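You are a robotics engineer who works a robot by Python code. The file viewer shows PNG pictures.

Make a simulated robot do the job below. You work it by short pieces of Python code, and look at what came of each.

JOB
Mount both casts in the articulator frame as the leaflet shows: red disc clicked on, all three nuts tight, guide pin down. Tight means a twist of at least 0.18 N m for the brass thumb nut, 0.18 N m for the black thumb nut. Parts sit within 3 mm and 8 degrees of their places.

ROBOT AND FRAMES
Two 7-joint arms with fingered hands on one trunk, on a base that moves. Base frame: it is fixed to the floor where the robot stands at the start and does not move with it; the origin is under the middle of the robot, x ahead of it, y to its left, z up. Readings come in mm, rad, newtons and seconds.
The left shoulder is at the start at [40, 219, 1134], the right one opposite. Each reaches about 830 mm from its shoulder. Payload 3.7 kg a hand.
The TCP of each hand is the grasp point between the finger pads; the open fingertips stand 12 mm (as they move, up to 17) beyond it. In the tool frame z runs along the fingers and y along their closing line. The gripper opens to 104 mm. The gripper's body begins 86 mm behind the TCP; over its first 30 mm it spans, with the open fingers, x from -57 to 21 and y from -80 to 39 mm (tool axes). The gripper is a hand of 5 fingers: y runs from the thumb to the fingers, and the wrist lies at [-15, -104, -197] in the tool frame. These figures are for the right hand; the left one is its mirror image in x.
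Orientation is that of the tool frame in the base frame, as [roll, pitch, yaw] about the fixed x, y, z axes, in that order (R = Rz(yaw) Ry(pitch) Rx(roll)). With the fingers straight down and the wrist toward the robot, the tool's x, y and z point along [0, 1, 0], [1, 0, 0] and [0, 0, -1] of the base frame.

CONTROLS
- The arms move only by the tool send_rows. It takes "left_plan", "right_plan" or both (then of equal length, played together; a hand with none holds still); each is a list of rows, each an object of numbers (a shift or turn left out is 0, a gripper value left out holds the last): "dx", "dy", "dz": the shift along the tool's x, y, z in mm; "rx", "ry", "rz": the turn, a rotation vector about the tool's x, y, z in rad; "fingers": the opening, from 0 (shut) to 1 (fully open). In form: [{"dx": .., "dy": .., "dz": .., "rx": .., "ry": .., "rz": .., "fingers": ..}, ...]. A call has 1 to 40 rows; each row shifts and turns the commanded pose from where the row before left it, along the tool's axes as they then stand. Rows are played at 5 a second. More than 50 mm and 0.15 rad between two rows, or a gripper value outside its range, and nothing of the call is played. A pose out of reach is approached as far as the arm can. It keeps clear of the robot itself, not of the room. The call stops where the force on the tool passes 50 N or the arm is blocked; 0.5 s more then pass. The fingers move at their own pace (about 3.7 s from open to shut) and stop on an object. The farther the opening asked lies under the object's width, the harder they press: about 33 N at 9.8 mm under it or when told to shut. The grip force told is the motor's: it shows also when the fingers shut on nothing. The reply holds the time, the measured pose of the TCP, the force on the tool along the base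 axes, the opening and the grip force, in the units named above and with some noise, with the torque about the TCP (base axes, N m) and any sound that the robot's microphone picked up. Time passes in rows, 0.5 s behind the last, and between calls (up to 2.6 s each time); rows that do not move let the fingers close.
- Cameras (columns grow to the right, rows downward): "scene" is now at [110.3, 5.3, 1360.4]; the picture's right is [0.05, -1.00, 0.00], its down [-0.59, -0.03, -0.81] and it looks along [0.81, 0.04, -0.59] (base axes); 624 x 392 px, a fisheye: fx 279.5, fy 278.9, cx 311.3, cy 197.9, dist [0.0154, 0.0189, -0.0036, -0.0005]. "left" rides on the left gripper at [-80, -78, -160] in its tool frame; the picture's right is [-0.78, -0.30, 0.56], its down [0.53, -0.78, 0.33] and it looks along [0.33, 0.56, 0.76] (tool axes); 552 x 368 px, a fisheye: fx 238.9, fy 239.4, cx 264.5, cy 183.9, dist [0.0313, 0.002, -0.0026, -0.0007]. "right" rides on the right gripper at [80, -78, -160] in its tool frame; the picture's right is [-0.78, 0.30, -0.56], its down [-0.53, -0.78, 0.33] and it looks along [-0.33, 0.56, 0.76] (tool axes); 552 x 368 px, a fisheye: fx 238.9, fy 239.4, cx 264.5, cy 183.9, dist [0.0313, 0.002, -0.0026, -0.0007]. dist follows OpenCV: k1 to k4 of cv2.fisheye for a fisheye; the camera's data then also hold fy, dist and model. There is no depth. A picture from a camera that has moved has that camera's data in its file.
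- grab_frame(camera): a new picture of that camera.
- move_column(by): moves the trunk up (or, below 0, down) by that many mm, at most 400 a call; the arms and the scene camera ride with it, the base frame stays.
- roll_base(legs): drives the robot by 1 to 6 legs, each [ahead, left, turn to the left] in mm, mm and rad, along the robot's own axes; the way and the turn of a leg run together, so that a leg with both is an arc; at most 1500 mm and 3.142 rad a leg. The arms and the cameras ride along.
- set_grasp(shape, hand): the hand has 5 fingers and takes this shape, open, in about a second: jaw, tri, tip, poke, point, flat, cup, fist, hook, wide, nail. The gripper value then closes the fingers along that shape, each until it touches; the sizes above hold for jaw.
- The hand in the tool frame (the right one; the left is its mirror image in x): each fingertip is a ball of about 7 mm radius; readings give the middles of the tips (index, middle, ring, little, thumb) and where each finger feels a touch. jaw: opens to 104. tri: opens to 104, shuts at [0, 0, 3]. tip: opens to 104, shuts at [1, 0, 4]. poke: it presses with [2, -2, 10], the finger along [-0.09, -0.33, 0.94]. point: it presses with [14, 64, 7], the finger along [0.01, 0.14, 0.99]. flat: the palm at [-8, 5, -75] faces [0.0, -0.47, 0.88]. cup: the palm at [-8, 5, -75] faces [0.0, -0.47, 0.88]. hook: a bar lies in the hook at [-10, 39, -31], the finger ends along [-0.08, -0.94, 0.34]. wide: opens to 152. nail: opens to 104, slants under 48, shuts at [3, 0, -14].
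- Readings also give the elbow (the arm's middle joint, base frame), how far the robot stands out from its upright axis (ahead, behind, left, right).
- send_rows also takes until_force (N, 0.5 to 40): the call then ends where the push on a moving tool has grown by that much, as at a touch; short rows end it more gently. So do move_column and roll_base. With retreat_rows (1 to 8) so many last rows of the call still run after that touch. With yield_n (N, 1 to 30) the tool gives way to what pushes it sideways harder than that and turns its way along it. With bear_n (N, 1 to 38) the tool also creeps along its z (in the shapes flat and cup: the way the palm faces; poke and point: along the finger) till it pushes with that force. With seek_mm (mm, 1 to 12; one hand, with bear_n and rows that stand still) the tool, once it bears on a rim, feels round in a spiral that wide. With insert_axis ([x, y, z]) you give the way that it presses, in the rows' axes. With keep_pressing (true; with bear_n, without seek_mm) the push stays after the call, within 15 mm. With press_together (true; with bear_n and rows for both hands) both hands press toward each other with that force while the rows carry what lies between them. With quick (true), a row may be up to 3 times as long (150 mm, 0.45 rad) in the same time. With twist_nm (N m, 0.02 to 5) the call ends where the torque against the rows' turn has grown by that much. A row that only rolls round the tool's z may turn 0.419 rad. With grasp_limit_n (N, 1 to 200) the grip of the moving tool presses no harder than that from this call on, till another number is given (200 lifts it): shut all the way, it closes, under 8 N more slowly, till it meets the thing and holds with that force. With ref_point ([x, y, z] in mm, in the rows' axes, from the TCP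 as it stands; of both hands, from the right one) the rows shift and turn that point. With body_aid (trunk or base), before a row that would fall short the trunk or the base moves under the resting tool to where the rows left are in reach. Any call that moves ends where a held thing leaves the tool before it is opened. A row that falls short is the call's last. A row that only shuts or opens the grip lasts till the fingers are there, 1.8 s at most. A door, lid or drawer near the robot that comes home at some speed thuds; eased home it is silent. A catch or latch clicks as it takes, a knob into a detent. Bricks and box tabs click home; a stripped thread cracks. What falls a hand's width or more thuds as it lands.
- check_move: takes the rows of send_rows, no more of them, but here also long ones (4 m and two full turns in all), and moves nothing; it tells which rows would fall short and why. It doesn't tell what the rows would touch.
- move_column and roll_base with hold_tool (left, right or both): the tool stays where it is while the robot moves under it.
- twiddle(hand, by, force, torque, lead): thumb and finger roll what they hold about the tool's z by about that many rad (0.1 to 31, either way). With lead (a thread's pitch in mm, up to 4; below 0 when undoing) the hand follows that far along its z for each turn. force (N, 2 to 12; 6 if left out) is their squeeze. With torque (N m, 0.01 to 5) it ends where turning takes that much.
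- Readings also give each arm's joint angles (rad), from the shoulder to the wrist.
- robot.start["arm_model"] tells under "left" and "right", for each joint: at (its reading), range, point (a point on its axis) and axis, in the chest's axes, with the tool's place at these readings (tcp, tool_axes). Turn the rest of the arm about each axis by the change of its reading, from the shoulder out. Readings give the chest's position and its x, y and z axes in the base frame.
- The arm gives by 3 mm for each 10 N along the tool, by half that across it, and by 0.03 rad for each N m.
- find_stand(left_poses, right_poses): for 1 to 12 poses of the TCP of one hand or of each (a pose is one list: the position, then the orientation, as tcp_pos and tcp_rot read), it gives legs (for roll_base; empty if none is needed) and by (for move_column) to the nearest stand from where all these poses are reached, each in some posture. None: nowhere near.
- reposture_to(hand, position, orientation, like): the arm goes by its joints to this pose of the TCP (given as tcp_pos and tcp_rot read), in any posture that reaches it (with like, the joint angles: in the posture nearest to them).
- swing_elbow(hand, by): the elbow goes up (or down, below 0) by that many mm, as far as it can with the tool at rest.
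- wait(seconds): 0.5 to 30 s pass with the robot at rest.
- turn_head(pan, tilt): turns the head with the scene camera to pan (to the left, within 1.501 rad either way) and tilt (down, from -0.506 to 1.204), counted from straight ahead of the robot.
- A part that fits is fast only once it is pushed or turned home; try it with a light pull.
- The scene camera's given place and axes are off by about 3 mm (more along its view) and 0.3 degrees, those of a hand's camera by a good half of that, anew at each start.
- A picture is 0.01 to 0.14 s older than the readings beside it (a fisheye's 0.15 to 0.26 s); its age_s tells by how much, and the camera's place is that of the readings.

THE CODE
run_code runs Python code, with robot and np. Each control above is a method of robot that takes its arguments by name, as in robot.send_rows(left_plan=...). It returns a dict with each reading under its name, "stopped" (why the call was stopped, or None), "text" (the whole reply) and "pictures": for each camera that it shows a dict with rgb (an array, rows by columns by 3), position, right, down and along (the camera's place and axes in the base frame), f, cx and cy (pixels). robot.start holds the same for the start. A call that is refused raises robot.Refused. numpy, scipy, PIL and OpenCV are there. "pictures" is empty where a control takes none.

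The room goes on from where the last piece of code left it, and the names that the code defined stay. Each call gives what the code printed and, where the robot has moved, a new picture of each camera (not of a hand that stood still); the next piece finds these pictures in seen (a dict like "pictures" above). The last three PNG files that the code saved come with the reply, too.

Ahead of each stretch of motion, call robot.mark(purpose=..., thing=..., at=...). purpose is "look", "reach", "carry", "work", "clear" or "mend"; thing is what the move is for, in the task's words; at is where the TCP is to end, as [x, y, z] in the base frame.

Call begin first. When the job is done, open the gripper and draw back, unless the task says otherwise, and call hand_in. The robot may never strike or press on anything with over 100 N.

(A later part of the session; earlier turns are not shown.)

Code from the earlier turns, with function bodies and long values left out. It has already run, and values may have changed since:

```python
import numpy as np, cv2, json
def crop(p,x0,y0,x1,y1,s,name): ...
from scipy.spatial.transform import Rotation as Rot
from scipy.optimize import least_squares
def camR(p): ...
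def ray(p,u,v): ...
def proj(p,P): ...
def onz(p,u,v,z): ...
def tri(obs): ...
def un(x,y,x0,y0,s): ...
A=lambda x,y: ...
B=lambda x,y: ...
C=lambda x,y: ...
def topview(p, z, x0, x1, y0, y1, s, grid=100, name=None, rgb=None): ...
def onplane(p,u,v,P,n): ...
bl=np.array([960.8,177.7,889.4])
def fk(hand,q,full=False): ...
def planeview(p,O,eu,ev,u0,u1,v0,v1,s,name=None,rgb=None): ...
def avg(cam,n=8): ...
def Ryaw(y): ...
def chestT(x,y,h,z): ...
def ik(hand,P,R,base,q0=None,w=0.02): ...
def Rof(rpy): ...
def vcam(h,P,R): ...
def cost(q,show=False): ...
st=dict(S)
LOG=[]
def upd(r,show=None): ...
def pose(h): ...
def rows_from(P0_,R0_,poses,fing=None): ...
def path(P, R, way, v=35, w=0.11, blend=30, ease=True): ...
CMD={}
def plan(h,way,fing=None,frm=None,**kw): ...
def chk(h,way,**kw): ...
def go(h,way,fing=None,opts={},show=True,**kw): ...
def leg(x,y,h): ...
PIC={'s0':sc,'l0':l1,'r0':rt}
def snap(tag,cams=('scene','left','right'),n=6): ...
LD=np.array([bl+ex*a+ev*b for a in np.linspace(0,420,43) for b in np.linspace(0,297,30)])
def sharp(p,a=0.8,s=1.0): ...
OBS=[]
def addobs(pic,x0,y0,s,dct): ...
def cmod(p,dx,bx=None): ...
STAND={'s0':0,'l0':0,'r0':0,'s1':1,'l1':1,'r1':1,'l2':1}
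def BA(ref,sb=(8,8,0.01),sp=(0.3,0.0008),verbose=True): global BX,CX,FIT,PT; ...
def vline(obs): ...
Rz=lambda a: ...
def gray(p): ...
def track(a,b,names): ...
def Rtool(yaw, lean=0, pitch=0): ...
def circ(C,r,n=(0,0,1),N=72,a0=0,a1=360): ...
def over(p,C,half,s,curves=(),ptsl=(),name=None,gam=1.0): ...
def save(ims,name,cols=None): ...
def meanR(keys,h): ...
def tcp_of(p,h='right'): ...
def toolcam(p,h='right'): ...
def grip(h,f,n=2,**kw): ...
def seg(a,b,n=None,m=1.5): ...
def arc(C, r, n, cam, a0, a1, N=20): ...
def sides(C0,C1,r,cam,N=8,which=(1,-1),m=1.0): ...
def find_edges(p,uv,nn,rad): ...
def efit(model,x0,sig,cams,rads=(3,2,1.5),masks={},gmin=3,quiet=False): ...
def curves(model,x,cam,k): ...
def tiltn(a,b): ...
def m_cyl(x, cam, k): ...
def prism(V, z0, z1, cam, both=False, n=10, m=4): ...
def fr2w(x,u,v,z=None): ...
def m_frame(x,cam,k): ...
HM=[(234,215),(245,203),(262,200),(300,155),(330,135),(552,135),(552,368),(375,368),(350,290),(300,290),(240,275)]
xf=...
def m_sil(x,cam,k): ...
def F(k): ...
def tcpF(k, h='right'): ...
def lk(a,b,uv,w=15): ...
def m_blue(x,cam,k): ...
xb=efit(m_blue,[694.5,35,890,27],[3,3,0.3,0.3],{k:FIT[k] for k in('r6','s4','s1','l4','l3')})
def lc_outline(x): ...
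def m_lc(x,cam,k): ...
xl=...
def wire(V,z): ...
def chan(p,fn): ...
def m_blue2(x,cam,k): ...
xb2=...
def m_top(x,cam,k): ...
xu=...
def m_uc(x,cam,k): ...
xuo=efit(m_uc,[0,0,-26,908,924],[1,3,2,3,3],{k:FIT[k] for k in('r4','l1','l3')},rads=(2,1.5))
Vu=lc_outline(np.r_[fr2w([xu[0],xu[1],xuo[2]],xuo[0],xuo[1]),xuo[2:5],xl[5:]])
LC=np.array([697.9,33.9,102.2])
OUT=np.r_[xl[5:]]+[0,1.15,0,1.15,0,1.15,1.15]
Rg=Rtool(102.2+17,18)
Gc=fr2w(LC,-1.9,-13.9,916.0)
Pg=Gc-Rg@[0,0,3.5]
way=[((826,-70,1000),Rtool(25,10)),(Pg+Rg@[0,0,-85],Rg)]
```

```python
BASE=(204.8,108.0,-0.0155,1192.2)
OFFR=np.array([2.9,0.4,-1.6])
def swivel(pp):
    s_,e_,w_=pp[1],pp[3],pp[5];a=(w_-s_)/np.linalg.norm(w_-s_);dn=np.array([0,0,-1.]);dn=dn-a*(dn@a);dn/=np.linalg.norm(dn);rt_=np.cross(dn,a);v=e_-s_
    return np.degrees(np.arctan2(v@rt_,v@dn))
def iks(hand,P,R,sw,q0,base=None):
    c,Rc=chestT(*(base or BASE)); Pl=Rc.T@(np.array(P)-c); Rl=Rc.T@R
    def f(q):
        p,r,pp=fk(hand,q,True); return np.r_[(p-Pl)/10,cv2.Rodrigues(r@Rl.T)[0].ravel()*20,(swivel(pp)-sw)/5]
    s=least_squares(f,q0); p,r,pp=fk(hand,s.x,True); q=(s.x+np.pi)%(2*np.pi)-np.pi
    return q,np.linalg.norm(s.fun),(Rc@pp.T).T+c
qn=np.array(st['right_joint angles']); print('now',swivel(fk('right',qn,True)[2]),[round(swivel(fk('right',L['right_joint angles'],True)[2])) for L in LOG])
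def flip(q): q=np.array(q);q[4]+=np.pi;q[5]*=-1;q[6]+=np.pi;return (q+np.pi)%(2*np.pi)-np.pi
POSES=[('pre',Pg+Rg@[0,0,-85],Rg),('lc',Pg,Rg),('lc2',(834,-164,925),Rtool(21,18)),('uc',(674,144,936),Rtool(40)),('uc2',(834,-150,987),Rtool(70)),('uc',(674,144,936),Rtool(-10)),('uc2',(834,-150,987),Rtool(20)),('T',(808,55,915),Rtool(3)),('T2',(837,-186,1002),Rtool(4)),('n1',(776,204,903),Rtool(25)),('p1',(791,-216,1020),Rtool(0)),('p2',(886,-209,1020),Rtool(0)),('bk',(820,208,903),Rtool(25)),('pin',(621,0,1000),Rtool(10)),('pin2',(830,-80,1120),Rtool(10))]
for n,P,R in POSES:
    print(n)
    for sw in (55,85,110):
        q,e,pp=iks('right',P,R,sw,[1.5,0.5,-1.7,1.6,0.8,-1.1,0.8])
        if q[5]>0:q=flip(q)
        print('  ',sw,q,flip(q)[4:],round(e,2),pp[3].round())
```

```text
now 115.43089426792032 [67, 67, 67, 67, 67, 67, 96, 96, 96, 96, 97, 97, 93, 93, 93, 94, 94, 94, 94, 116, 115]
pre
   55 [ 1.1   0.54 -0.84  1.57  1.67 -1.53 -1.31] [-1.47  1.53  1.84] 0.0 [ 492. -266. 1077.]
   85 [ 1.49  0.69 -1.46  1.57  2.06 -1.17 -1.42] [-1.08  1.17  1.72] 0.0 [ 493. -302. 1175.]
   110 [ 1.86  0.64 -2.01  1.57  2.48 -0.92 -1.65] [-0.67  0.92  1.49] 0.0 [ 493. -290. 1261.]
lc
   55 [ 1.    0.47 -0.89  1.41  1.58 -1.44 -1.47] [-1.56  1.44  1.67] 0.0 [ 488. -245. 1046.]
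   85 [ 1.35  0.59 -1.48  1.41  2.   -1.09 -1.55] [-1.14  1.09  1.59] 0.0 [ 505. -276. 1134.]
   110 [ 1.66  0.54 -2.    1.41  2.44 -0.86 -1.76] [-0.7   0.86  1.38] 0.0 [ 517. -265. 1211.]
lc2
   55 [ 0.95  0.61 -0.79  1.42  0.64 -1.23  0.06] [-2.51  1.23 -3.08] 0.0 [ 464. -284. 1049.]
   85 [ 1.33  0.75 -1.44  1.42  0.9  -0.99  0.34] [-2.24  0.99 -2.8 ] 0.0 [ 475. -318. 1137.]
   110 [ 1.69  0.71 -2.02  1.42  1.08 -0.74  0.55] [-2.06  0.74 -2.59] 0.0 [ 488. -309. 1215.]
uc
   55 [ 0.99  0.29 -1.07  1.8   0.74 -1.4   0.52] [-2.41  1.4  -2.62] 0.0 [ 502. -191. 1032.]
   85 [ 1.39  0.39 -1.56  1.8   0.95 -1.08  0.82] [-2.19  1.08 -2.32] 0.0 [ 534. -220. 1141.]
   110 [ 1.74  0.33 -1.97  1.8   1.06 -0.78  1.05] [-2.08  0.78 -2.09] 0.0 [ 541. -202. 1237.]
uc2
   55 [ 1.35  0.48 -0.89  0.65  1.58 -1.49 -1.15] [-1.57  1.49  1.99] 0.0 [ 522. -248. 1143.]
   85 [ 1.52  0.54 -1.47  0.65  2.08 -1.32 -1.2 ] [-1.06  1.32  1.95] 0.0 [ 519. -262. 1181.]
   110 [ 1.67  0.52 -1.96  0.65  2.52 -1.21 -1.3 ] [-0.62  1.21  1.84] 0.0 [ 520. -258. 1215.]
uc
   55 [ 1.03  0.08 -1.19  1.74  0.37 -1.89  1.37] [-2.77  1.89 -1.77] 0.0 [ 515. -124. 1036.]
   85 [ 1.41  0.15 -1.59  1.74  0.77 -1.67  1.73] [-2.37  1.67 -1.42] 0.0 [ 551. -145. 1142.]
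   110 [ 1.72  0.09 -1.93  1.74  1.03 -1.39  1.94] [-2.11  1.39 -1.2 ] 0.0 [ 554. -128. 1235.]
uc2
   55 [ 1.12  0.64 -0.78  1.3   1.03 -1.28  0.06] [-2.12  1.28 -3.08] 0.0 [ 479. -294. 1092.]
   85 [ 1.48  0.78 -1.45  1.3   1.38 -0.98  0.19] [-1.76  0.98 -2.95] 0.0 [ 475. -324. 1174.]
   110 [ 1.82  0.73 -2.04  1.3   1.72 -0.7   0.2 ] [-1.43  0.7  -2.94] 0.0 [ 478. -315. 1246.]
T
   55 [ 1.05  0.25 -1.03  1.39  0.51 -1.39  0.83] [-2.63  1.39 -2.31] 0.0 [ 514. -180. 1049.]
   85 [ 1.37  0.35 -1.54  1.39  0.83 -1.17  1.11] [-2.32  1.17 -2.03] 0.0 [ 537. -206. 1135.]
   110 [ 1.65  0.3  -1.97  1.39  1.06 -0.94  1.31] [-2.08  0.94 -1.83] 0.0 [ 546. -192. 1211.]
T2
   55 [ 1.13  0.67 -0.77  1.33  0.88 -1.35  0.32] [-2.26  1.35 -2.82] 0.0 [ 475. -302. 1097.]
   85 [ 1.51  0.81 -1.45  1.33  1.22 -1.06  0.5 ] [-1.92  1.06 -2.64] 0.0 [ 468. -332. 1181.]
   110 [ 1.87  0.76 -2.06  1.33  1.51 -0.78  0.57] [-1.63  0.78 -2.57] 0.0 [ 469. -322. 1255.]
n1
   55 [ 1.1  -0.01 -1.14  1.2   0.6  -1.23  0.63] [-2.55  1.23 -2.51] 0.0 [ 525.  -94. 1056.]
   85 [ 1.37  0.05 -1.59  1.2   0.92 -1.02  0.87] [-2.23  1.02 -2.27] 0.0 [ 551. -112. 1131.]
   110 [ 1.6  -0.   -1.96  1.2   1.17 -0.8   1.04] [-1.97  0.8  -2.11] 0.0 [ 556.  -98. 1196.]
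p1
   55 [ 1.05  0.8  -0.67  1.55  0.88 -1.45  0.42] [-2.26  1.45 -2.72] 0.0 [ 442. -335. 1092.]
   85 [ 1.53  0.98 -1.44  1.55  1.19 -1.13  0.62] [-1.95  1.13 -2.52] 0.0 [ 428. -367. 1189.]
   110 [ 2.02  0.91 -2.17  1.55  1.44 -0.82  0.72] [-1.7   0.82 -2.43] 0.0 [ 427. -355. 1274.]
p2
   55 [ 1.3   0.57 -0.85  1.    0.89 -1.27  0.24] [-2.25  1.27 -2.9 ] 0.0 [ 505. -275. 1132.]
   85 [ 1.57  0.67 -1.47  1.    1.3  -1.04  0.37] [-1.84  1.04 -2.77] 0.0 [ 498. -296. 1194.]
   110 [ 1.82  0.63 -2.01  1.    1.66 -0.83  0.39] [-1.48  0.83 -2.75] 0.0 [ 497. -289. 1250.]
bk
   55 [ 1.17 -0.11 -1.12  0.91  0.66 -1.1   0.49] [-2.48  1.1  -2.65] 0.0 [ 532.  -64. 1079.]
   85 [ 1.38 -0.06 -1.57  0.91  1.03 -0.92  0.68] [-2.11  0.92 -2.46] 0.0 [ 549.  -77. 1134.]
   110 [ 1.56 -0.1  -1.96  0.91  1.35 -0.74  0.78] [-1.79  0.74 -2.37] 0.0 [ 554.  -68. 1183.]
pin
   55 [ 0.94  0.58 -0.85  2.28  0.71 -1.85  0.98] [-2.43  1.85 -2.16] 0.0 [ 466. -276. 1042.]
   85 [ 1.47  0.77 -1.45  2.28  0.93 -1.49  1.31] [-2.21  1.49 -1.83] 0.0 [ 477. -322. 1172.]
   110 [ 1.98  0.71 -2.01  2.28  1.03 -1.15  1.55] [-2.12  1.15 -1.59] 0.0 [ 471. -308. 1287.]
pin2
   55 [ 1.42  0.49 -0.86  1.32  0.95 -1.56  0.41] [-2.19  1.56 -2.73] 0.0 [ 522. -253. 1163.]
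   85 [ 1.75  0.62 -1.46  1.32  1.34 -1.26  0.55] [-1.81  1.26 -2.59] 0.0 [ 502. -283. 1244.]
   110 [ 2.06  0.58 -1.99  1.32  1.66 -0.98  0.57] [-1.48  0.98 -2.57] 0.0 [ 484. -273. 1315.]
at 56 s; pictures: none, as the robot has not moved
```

```python
def handpts(op=104):
    h=op/2+7
    return np.array([[8,h,3,8],[-10,h,4,8],[0,-h,2,10],[0,-h-3,-35,12],[0,-50,-75,22],[12,(h+35)/2+5,-45,10],[12,28,-90,13],[-45,28,-80,13],[-45,15,-35,12],[-25,15,-28,12],[-45,-10,-95,14],[8,-10,-105,16],[-15,-50,-125,42],[-15,-80,-165,48],[-15,-104,-197,62],[85,-86,-172,26],[45,-85,-172,12]],float)
OB={'leaflet':(np.vstack([LD+[2,0,-4],[(bl+[0,0,0])*(1-t)+np.array([972,-10,886])*t for t in np.linspace(0,1,10)]]),3),'pin':(np.array([[621.4,0,z] for z in np.arange(900,1001,5)]),9),
'posts':(np.array([fr2w(xf,u,-63,z) for u in(-48,48) for z in np.arange(900,1006,5)]),10),'glass':(np.array([[499+t,-434+0.05*t,z] for t in np.arange(0,500,20) for z in np.arange(880,1500,20)]),5),
'handle':(np.array([[917,-372,z] for z in np.arange(865,1160,10)]),9),'uc':(np.array([[674,144,918]]),42)}
def clear(P,R,pp=None,op=104):
    H=handpts(op);X=P+H[:,:3]@R.T;rr=H[:,3]
    if pp is not None:
        X=np.vstack([X]+[pp[3]+(pp[5]-pp[3])*t for t in np.linspace(0,1,8)]);rr=np.r_[rr,70,[50]*7]
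    o={k:int((np.linalg.norm(X[:,None]-v[0],axis=2).min(1)-rr).min()-v[1]) for k,v in OB.items()};o['zmin']=int((X[:,2]-rr).min());return o
Ppre=Pg+Rg@[0,0,-125]
qt,e,pp=iks('right',Ppre,Rg,85,[1.49,0.69,-1.46,1.57,2.06,-1.17,-1.42]);print(qt,Ppre)
c,Rc=chestT(*BASE)
for t in np.linspace(0,1,16):
    p_,r_,pp=fk('right',qn+(qt-qn)*t,True);print(round(t,2),(c+Rc@p_).round(),clear(c+Rc@p_,Rc@r_,(Rc@pp.T).T+c))
```

```text
[ 1.57  0.72 -1.45  1.62  2.1  -1.21 -1.37] [ 677.23   15.61 1038.21]
0.0 [ 801.  -54. 1001.] {'leaflet': 148, 'pin': 121, 'posts': 105, 'glass': 69, 'handle': 269, 'uc': 188, 'zmin': 987}
0.07 [ 787.    4. 1020.] {'leaflet': 128, 'pin': 102, 'posts': 152, 'glass': 68, 'handle': 273, 'uc': 153, 'zmin': 999}
0.13 [ 781.   51. 1055.] {'leaflet': 118, 'pin': 99, 'posts': 168, 'glass': 66, 'handle': 276, 'uc': 125, 'zmin': 1032}
0.2 [ 786.   83. 1099.] {'leaflet': 116, 'pin': 138, 'posts': 171, 'glass': 65, 'handle': 280, 'uc': 142, 'zmin': 1076}
0.27 [ 800.   96. 1145.] {'leaflet': 112, 'pin': 164, 'posts': 174, 'glass': 64, 'handle': 283, 'uc': 189, 'zmin': 1102}
0.33 [ 821.   92. 1184.] {'leaflet': 98, 'pin': 164, 'posts': 177, 'glass': 63, 'handle': 286, 'uc': 226, 'zmin': 1124}
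0.4 [ 847.   75. 1210.] {'leaflet': 81, 'pin': 165, 'posts': 180, 'glass': 61, 'handle': 288, 'uc': 246, 'zmin': 1128}
0.47 [ 872.   48. 1218.] {'leaflet': 56, 'pin': 166, 'posts': 183, 'glass': 60, 'handle': 268, 'uc': 251, 'zmin': 1128}
0.53 [ 891.   18. 1209.] {'leaflet': 38, 'pin': 168, 'posts': 186, 'glass': 59, 'handle': 239, 'uc': 247, 'zmin': 1123}
0.6 [ 900.   -8. 1183.] {'leaflet': 44, 'pin': 170, 'posts': 170, 'glass': 57, 'handle': 225, 'uc': 238, 'zmin': 1108}
0.67 [ 896.  -27. 1147.] {'leaflet': 68, 'pin': 172, 'posts': 143, 'glass': 56, 'handle': 230, 'uc': 224, 'zmin': 1076}
0.73 [ 877.  -35. 1106.] {'leaflet': 101, 'pin': 165, 'posts': 133, 'glass': 54, 'handle': 252, 'uc': 207, 'zmin': 1043}
0.8 [ 843.  -31. 1068.] {'leaflet': 137, 'pin': 126, 'posts': 143, 'glass': 53, 'handle': 283, 'uc': 170, 'zmin': 1013}
0.87 [ 795.  -19. 1042.] {'leaflet': 173, 'pin': 94, 'posts': 146, 'glass': 52, 'handle': 295, 'uc': 128, 'zmin': 998}
0.93 [ 738.   -2. 1031.] {'leaflet': 211, 'pin': 65, 'posts': 150, 'glass': 50, 'handle': 295, 'uc': 89, 'zmin': 1001}
1.0 [ 677.   16. 1038.] {'leaflet': 253, 'pin': 57, 'posts': 181, 'glass': 49, 'handle': 294, 'uc': 90, 'zmin': 1024}
at 56 s; pictures: none, as the robot has not moved
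```

```python
def go(h,way,fing=None,opts={},show=True,extra=0,**kw):
    rows,end=plan(h,way,fing,**kw)
    t=robot.check_move(**{h+'_plan':rows})['text']
    if not t.startswith('every row is in reach'): raise Exception('not moved: '+t)
    r=upd(robot.send_rows(**{h+'_plan':rows+[{}]*extra},**opts),h if show else None)
    CMD[h]=end if (r['stopped'] is None and 'out of reach' not in r['text'] and not any(k in opts for k in('bear_n','yield_n'))) else None
    P,R=pose(h); print(len(rows),'rows; err',P-end[0],np.degrees(Rot.from_matrix(R@end[1].T).as_rotvec()),'stopped:',r['stopped'])
    return r
CMD['right']=None
robot.mark(purpose='reach',thing='green lower cast',at=[float(x) for x in Pg])
r=go('right',[((715,-25,1065),Rtool(42,12))])
r=upd(robot.reposture_to(hand='right',position=[float(x) for x in Ppre],orientation=[float(x) for x in Rot.from_matrix(Rg).as_euler('xyz')],like=[float(x) for x in qt]),'right')
CMD['right']=(Ppre,Rg)
snap('14',('right','scene')); STAND['r14']=2
print(tcp_of(PIC['r14'])[0],Ppre)
crop(sharp(PIC['r14']),60,20,400,368,4,'a.png')
```

```text
time: 58.0
right_tcp_pos: [715.7, -27.3, 1064.6]
right_tcp_rot: [-3.141, 0.209, 2.312]
right_wrist_force: [-0.1, 0.4, -0.5]
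right_torque: [-0.01, -0.03, -0.02]
right_opening: 99.1
right_grasp_force: 0.1
right_shape: tri
right_fingertips: [[9.6, 58.2, 3.5], [-8.3, 59.1, 4.3], [-24.6, -6.6, -55.6], [-36.0, -8.1, -61.8], [-0.1, -59.6, 1.9]]
right_joint angles: [2.185, 0.705, -2.136, 1.902, -1.641, 0.759, -2.704]
right_elbow: [450.9, -309.0, 1330.8]
right joints allow a turn about the tool's z of: [5.934, 0.0]
robot x, y, heading: [204.3, 106.8, -0.013]
chest position: [204.8, 107.9, 1194.2]
6 rows; err [ 0.7 -2.3 -0.4] [-0.    0.04  0.46] stopped: None
time: 63.1
right_tcp_pos: [676.8, 15.6, 1039.3]
right_tcp_rot: [3.141, 0.31, -2.63]
right_wrist_force: [0.4, -0.4, -0.3]
right_torque: [-0.01, -0.02, -0.02]
right_opening: 98.9
right_grasp_force: 0.0
right_shape: tri
right_fingertips: [[9.6, 58.2, 3.5], [-8.3, 59.1, 4.3], [-24.6, -6.6, -55.6], [-36.0, -8.1, -61.8], [-0.1, -59.6, 1.9]]
right_joint angles: [1.534, 0.717, -1.395, 1.623, 2.072, -1.236, -1.351]
right_elbow: [487.3, -310.9, 1185.8]
robot x, y, heading: [204.3, 106.7, -0.013]
chest position: [205.0, 107.8, 1194.3]
[ 676.68   15.34 1039.22] [ 677.23   15.61 1038.21]
at 63 s; pictures: scene, right, a.png
```

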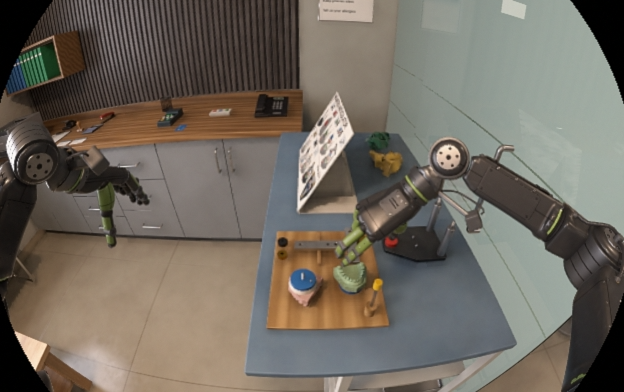

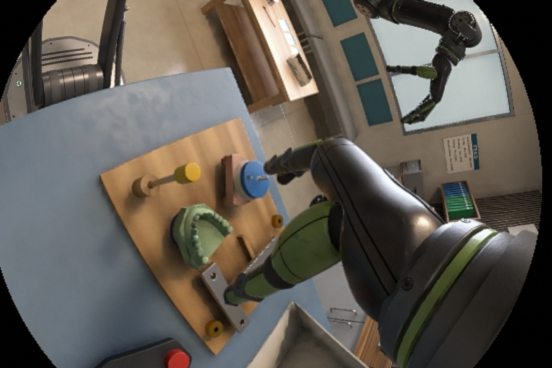

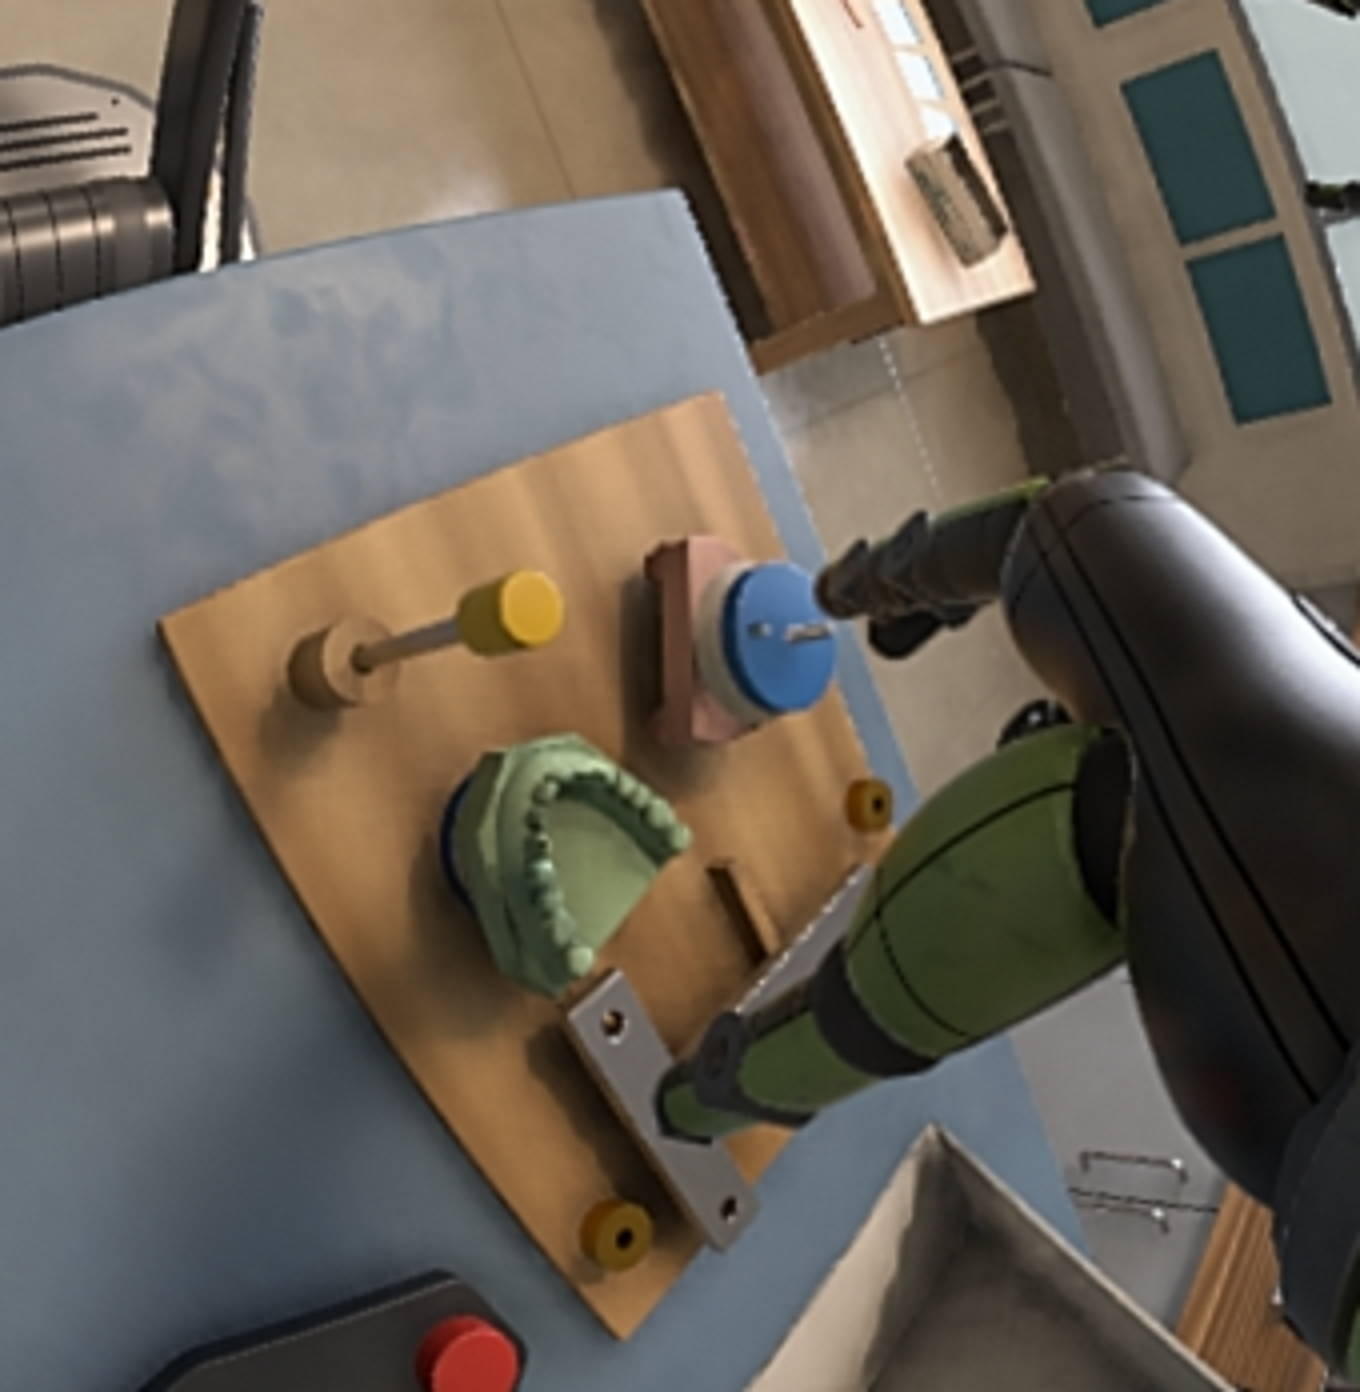

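```python
addobs('r13',60,20,4.2,{'brass1':(336,80),'black':(459,89),'tray fl':(554,96),'hole f':(440,182),'hole c':(488,383),'hole d':(505,447),'hole a':(679,567),'hole b':(385,622),'brass2':(643,710),'tray fr':(750,750),'stud top':(17,66),'post2':(1221,1279),'sh2':(1160,1272),'leaf bl':(745,240)})
addobs('r14',60,20,4,{'tray nr':(163,622),'tray nl':(722,391),'tray fr':(625,1339),'pin top':(532,608),'ucpin':(764,629),'brass1':(878,804),'hole b':(614,1023),'hole a':(731,1208),'brass2':(625,1237),'leaf base':(934,1123)})
BA(2,sb=(1,1,0.001),sp=(0.6,0.001))
FIT['r8']; cams={k:FIT[k] for k in('r4','r8','l1','l3','s4','r1','s1','r13')}
HM2=[(222,285),(262,255),(300,210),(262,165),(300,140),(330,135),(552,135),(552,368),(375,368),(350,290),(300,290),(235,312),(220,305)]
pc=(PT['peg1']+PT['peg2'])/2
xf=efit(m_frame,np.r_[xf[0],pc[1],xf[2:]],[1,0.05,1,2,2,3,3,5,3,3,1,1,1],cams,masks={'r8':[HM],'r13':[HM2]},rads=(2,1.5))
xl=efit(m_lc,np.r_[LC,907.5,923.3,OUT],[1,1,1,1,1]+[.1]*7,{k:FIT[k] for k in('r4','l1','l3','r8','r13','r14')},rads=(2,1.5))
save([over(FIT[k],np.r_[xl[:2],915],h,390/h,[wire(lc_outline(xl),xl[3]),wire(lc_outline(xl),xl[4]),circ(np.r_[xl[:2],890],28)]) for k,h in(('r13',52),('r14',52))],'a.png')
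```

```text
ball [827.01 -80.89 900.98] [0.56 0.54 1.06]
black [818.82 207.81 904.27] [0.61 0.5  1.07]
brass1 [774.56 203.35 904.09] [0.56 0.47 1.04]
brass2 [834.55  -9.07 904.63] [0.53 0.47 1.04]
handle [ 912.03 -370.69  865.37] [1.09 1.39 1.56]
hole a [856.04  29.99 912.37] [0.55 0.47 1.01]
hole b [760.29  25.34 912.51] [0.47 0.42 1.02]
hole c [805.17  89.63 912.22] [0.51 0.44 1.01]
hole d [806.05  69.72 912.43] [0.53 0.44 1.04]
hole f [801.63 159.45 912.33] [0.56 0.46 1.03]
leaf base [969.38 -10.41 885.37] [1.05 0.66 1.28]
leaf bl [960.75 180.06 883.03] [0.67 0.59 1.04]
peg1 [ 815.18 -151.03  902.12] [0.58 0.59 1.07]
peg2 [ 847.22 -149.65  902.18] [0.64 0.62 1.1 ]
pin top [ 619.19   -0.55 1005.7 ] [0.44 0.42 0.98]
post1 [ 787.37 -215.13 1013.03] [0.61 0.68 1.05]
post2 [ 881.3  -208.14 1013.46] [0.97 0.88 1.21]
red [621.97  50.71 901.83] [0.48 0.43 1.04]
sh1 [ 787.32 -215.66  991.65] [0.61 0.67 1.06]
sh2 [ 881.64 -208.43  992.28] [0.97 0.89 1.35]
stud top [672.3  143.7  959.63] [0.5  0.42 1.  ]
tray fl [871.51 230.82 888.12] [0.64 0.54 1.02]
tray fr [882.9  -28.13 890.24] [0.62 0.52 1.07]
tray nl [572.41 214.33 890.22] [0.55 0.51 1.15]
tray nr [585.2  -42.09 893.01] [0.48 0.46 1.11]
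ucpin [663.04 125.73 946.07] [0.48 0.42 1.01]
scene [-0.26 -3.31 -7.78] [-0.37 -0.12 -0.3 ] +- [0.97 1.16 1.13]
left [-0.3  -0.03 -0.07] [-0.13  0.13 -0.04] +- [0.73 0.63 1.09]
right [-0.08  2.23 -3.51] [-0.25  0.02 -0.26] +- [0.76 0.44 0.81]
stand 0 [ 0.93 -0.83] -0.016178743199085147
stand 1 [-0.39 -1.17] -0.0677992764909903
{'l0': 0.2, 'l1': 0.21, 'l2': 0.26, 'l3': 0.34, 'l4': 0.29, 'r0': 0.31, 'r1': 0.18, 'r13': 0.28, 'r14': 19.72, 'r4': 0.27, 'r6': 0.46, 'r8': 0.26, 's0': 0.29, 's1': 0.2, 's4': 0.29}
fit [ 831.54 -150.34    3.82  886.1   895.6    64.82  -79.      8.66   21.55   90.43   48.15  -63.29   10.65] 
 +- [0.12 0.05 0.08 0.28 0.25 0.13 0.34 0.47 0.18 0.16 0.1  0.24 0.08] med px 0.2 n 820
fit [694.96  33.85 102.15 908.42 924.09  36.1  -31.29  38.93 -18.88  24.34  23.44  35.9 ] 
 +- [0.09 0.07 0.18 0.31 0.24 0.09 0.09 0.08 0.1  0.09 0.09 0.09] med px 0.28 n 377
at 63 s; pictures: a.png
```

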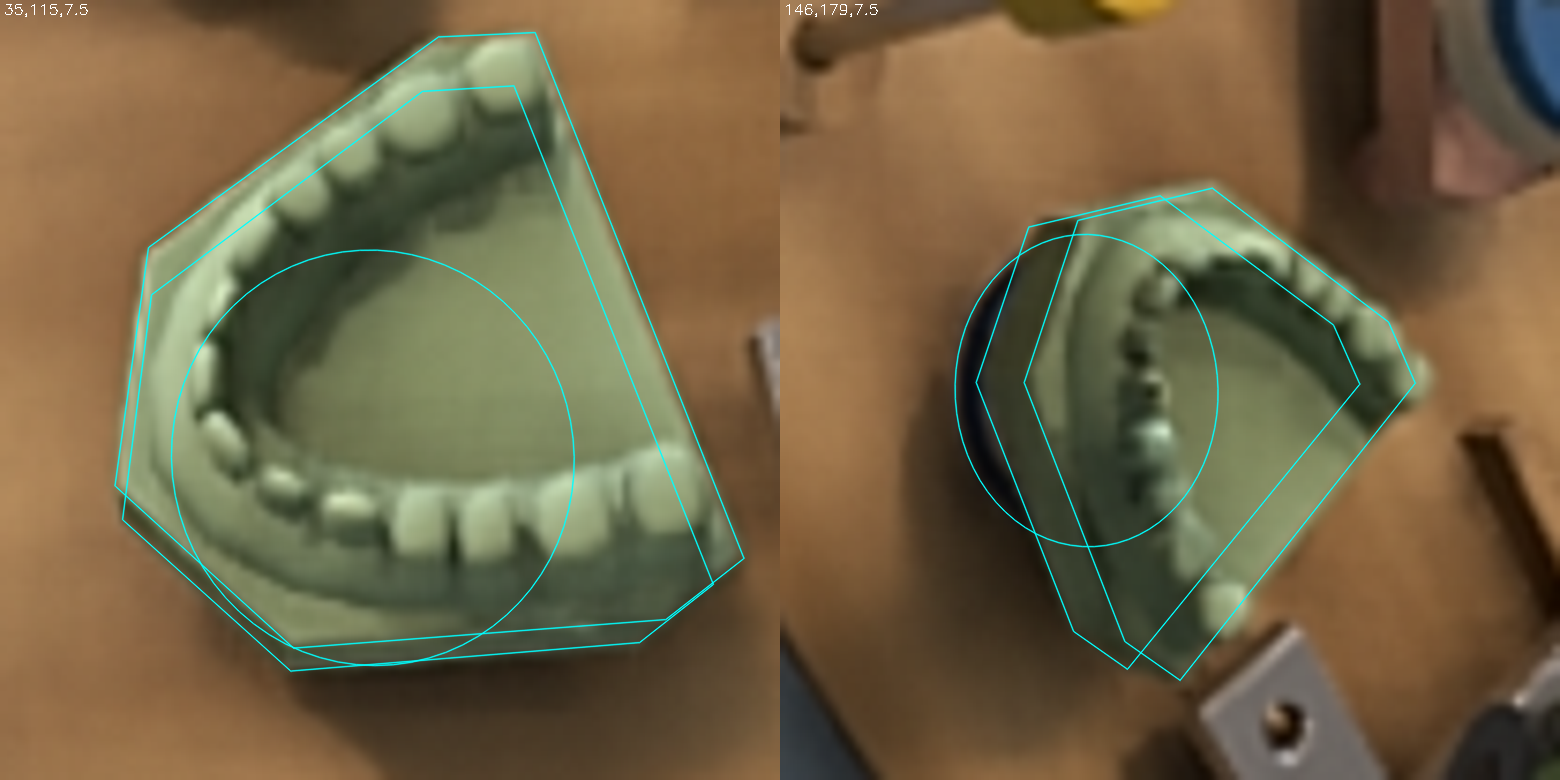

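```python
OBS[:]=[o for o in OBS if not(o[1]=='r14' and o[0]=='leaf base') and not(o[1]=='r6' and o[0]=='tray nl')]
BA(2,sb=(1,1,0.001),sp=(0.6,0.001),verbose=False)
xl=efit(m_lc,xl,[1,1,1,1,1]+[.1]*7,{k:FIT[k] for k in('r4','l1','l3','r8','r13','r14')},rads=(2,1.5))
LC=xl[:3].copy(); print(tcpF('r14')[0],PT['tray nr'],PT['red'])
Gc=fr2w(LC,-1.9,-13.9,(xl[3]+xl[4])/2); Pg=Gc-Rg@[0.3,0,3.5]; print(Pg,clear(Pg,Rg,None,85))
CMD['right']=((tcpF('r14')[0]+Ppre+pose('right')[0])/3,Rg)
r=go('right',[(Pg+Rg@[0,0,-38],Rg)],fing=0.82,v=22)
snap('15',('right',)); STAND['r15']=2
P,R=tcpF('r15');tp=np.array(st['right_fingertips'])[[0,1,4]]
over(F('r15'),Gc,75,7,[wire(lc_outline(xl),xl[3]),wire(lc_outline(xl),xl[4])]+[circ(P+R@(t+[0,0,38]),7) for t in tp],name='a.png');
```

```text
scene [-0.56 -3.44 -7.77] [-0.39 -0.1  -0.31] +- [0.97 1.16 1.13]
left [-0.34 -0.08 -0.02] [-0.14  0.14 -0.03] +- [0.73 0.63 1.09]
right [-0.29  2.29 -3.36] [-0.25  0.04 -0.27] +- [0.76 0.44 0.81]
stand 0 [ 0.97 -0.79] -0.017284052621981294
stand 1 [-0.4 -1.1] -0.07250733084633869
{'l0': 0.2, 'l1': 0.21, 'l2': 0.26, 'l3': 0.32, 'l4': 0.25, 'r0': 0.32, 'r1': 0.19, 'r13': 0.28, 'r14': 0.97, 'r4': 0.29, 'r6': 0.2, 'r8': 0.22, 's0': 0.29, 's1': 0.2, 's4': 0.29}
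fit [694.79  33.84 102.2  908.69 924.    36.   -31.34  38.89 -18.84  24.36  23.46  35.89] 
 +- [0.09 0.07 0.19 0.31 0.24 0.09 0.09 0.08 0.1  0.09 0.09 0.09] med px 0.29 n 375
[ 677.92   15.08 1039.8 ] [585.11 -42.03 892.98] [621.89  50.73 901.87]
[708.08  34.53 919.77] {'leaflet': 210, 'pin': 33, 'posts': 116, 'glass': 276, 'handle': 283, 'uc': 14, 'zmin': 906}
time: 64.7
right_tcp_pos: [697.4, 27.3, 955.0]
right_tcp_rot: [-3.141, 0.31, -2.63]
right_wrist_force: [0.3, 0.3, -0.2]
right_torque: [0.06, 0.02, -0.03]
right_opening: 85.8
right_grasp_force: 0.0
right_shape: tri
right_fingertips: [[7.9, 49.3, 4.2], [-9.4, 50.4, 3.5], [-24.6, -6.6, -55.6], [-36.0, -8.1, -61.8], [0.2, -50.4, 2.9]]
right_joint angles: [1.374, 0.646, -1.422, 1.517, 1.979, -1.147, -1.466]
right_elbow: [497.0, -290.7, 1144.9]
right joints allow a turn about the tool's z of: [0.873, -2.094]
robot x, y, heading: [204.3, 106.7, -0.013]
chest position: [205.2, 108.0, 1194.3]
6 rows; err [-0.43 -1.5  -0.91] [-0.14  0.19  0.1 ] stopped: None
at 65 s; pictures: scene, right, a.png
```

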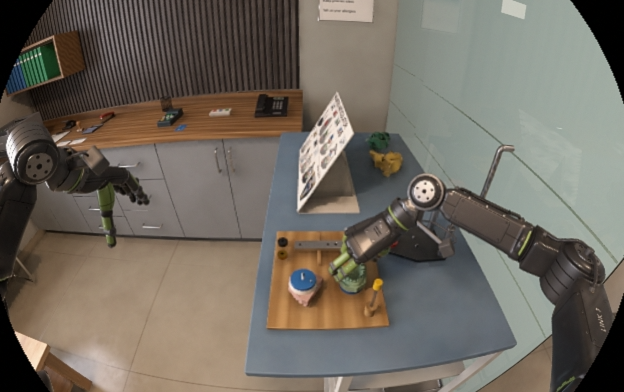

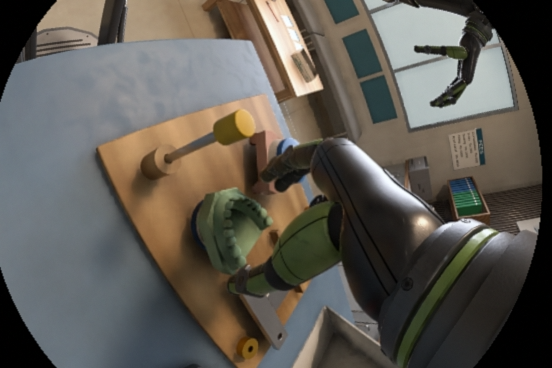

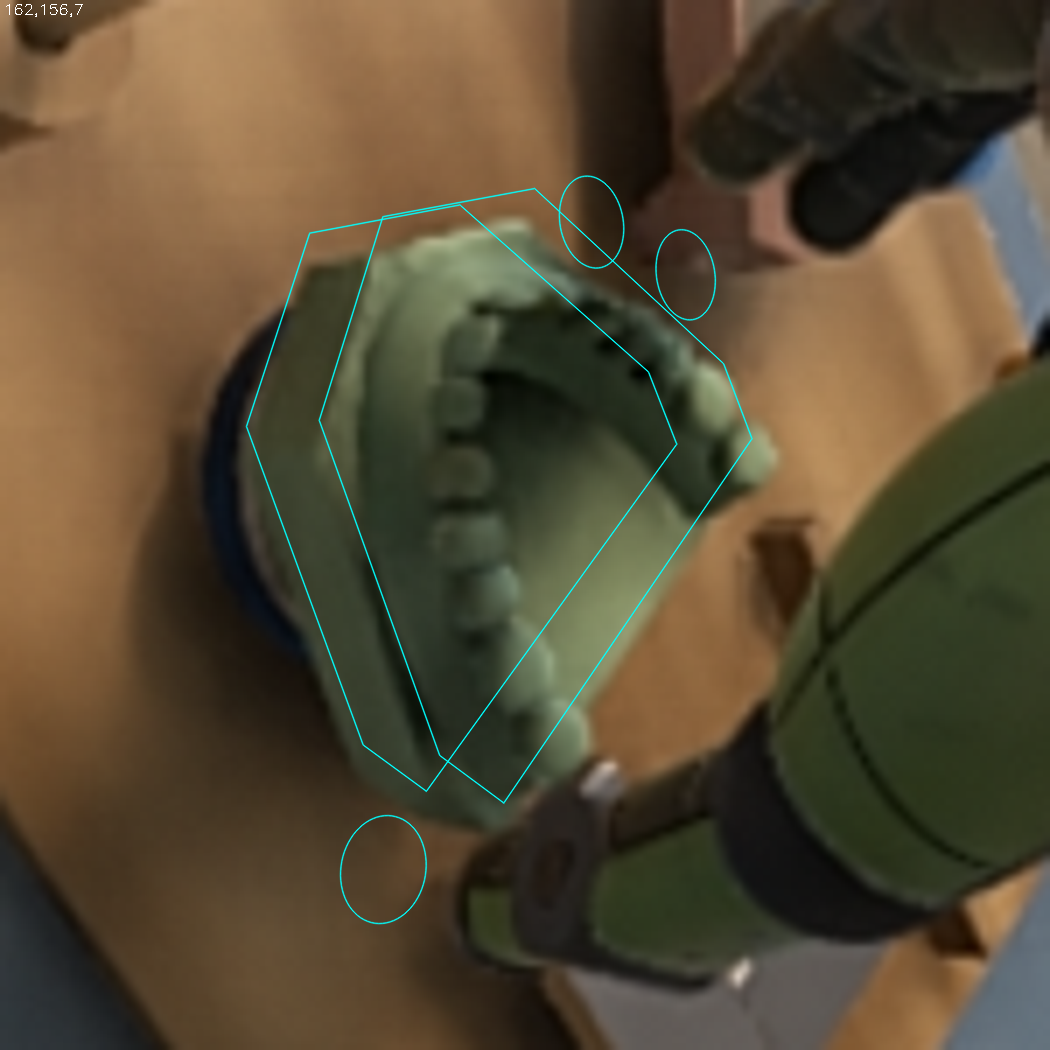

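```python
for o in OBS:
    if o[1]=='r14': print(o[0],proj(FIT['r14'],PT[o[0]])-o[2:4],proj(cmod(PIC['r14'],CX['right']),PT[o[0]])-o[2:4])
q=cmod(PIC['r14'],CX['right']);print(FIT['r14']['position']-q['position'],np.degrees(Rot.from_matrix(camR(FIT['r14'])@camR(q).T).as_rotvec()))
print(tcp_of(PIC['r15'])[0],PIC['r15']['position'],seen['right']['position'],np.abs(seen['right']['rgb'].astype(float)-PIC['r15']['rgb']).mean())
crop((255*(sharp(PIC['r15'])/255.)**0.75).astype(np.uint8),85,80,345,368,5,'a.png')
```

```text
tray nr [-0.1   0.24] [0.13 1.72]
tray nl [-2.96  0.08] [-2.83  0.87]
tray fr [1.06 0.26] [1.9  1.25]
pin top [ 0.07 -0.41] [0.68 1.12]
ucpin [-2.2  0. ] [-1.8   0.97]
brass1 [-1.01  0.14] [-0.6   0.89]
hole b [0.07 0.21] [0.74 1.34]
hole a [ 0.33 -0.19] [1.08 0.75]
brass2 [ 0.88 -0.  ] [1.68 1.05]
[ 1.01 -0.16  0.57] [-0.07 -0.14  0.04]
[698.19  27.98 954.09] [ 627.6 -101.2 1082.4] [ 627.6 -101.2 1082.4] 0.6070268194706995
at 65 s; pictures: a.png
```

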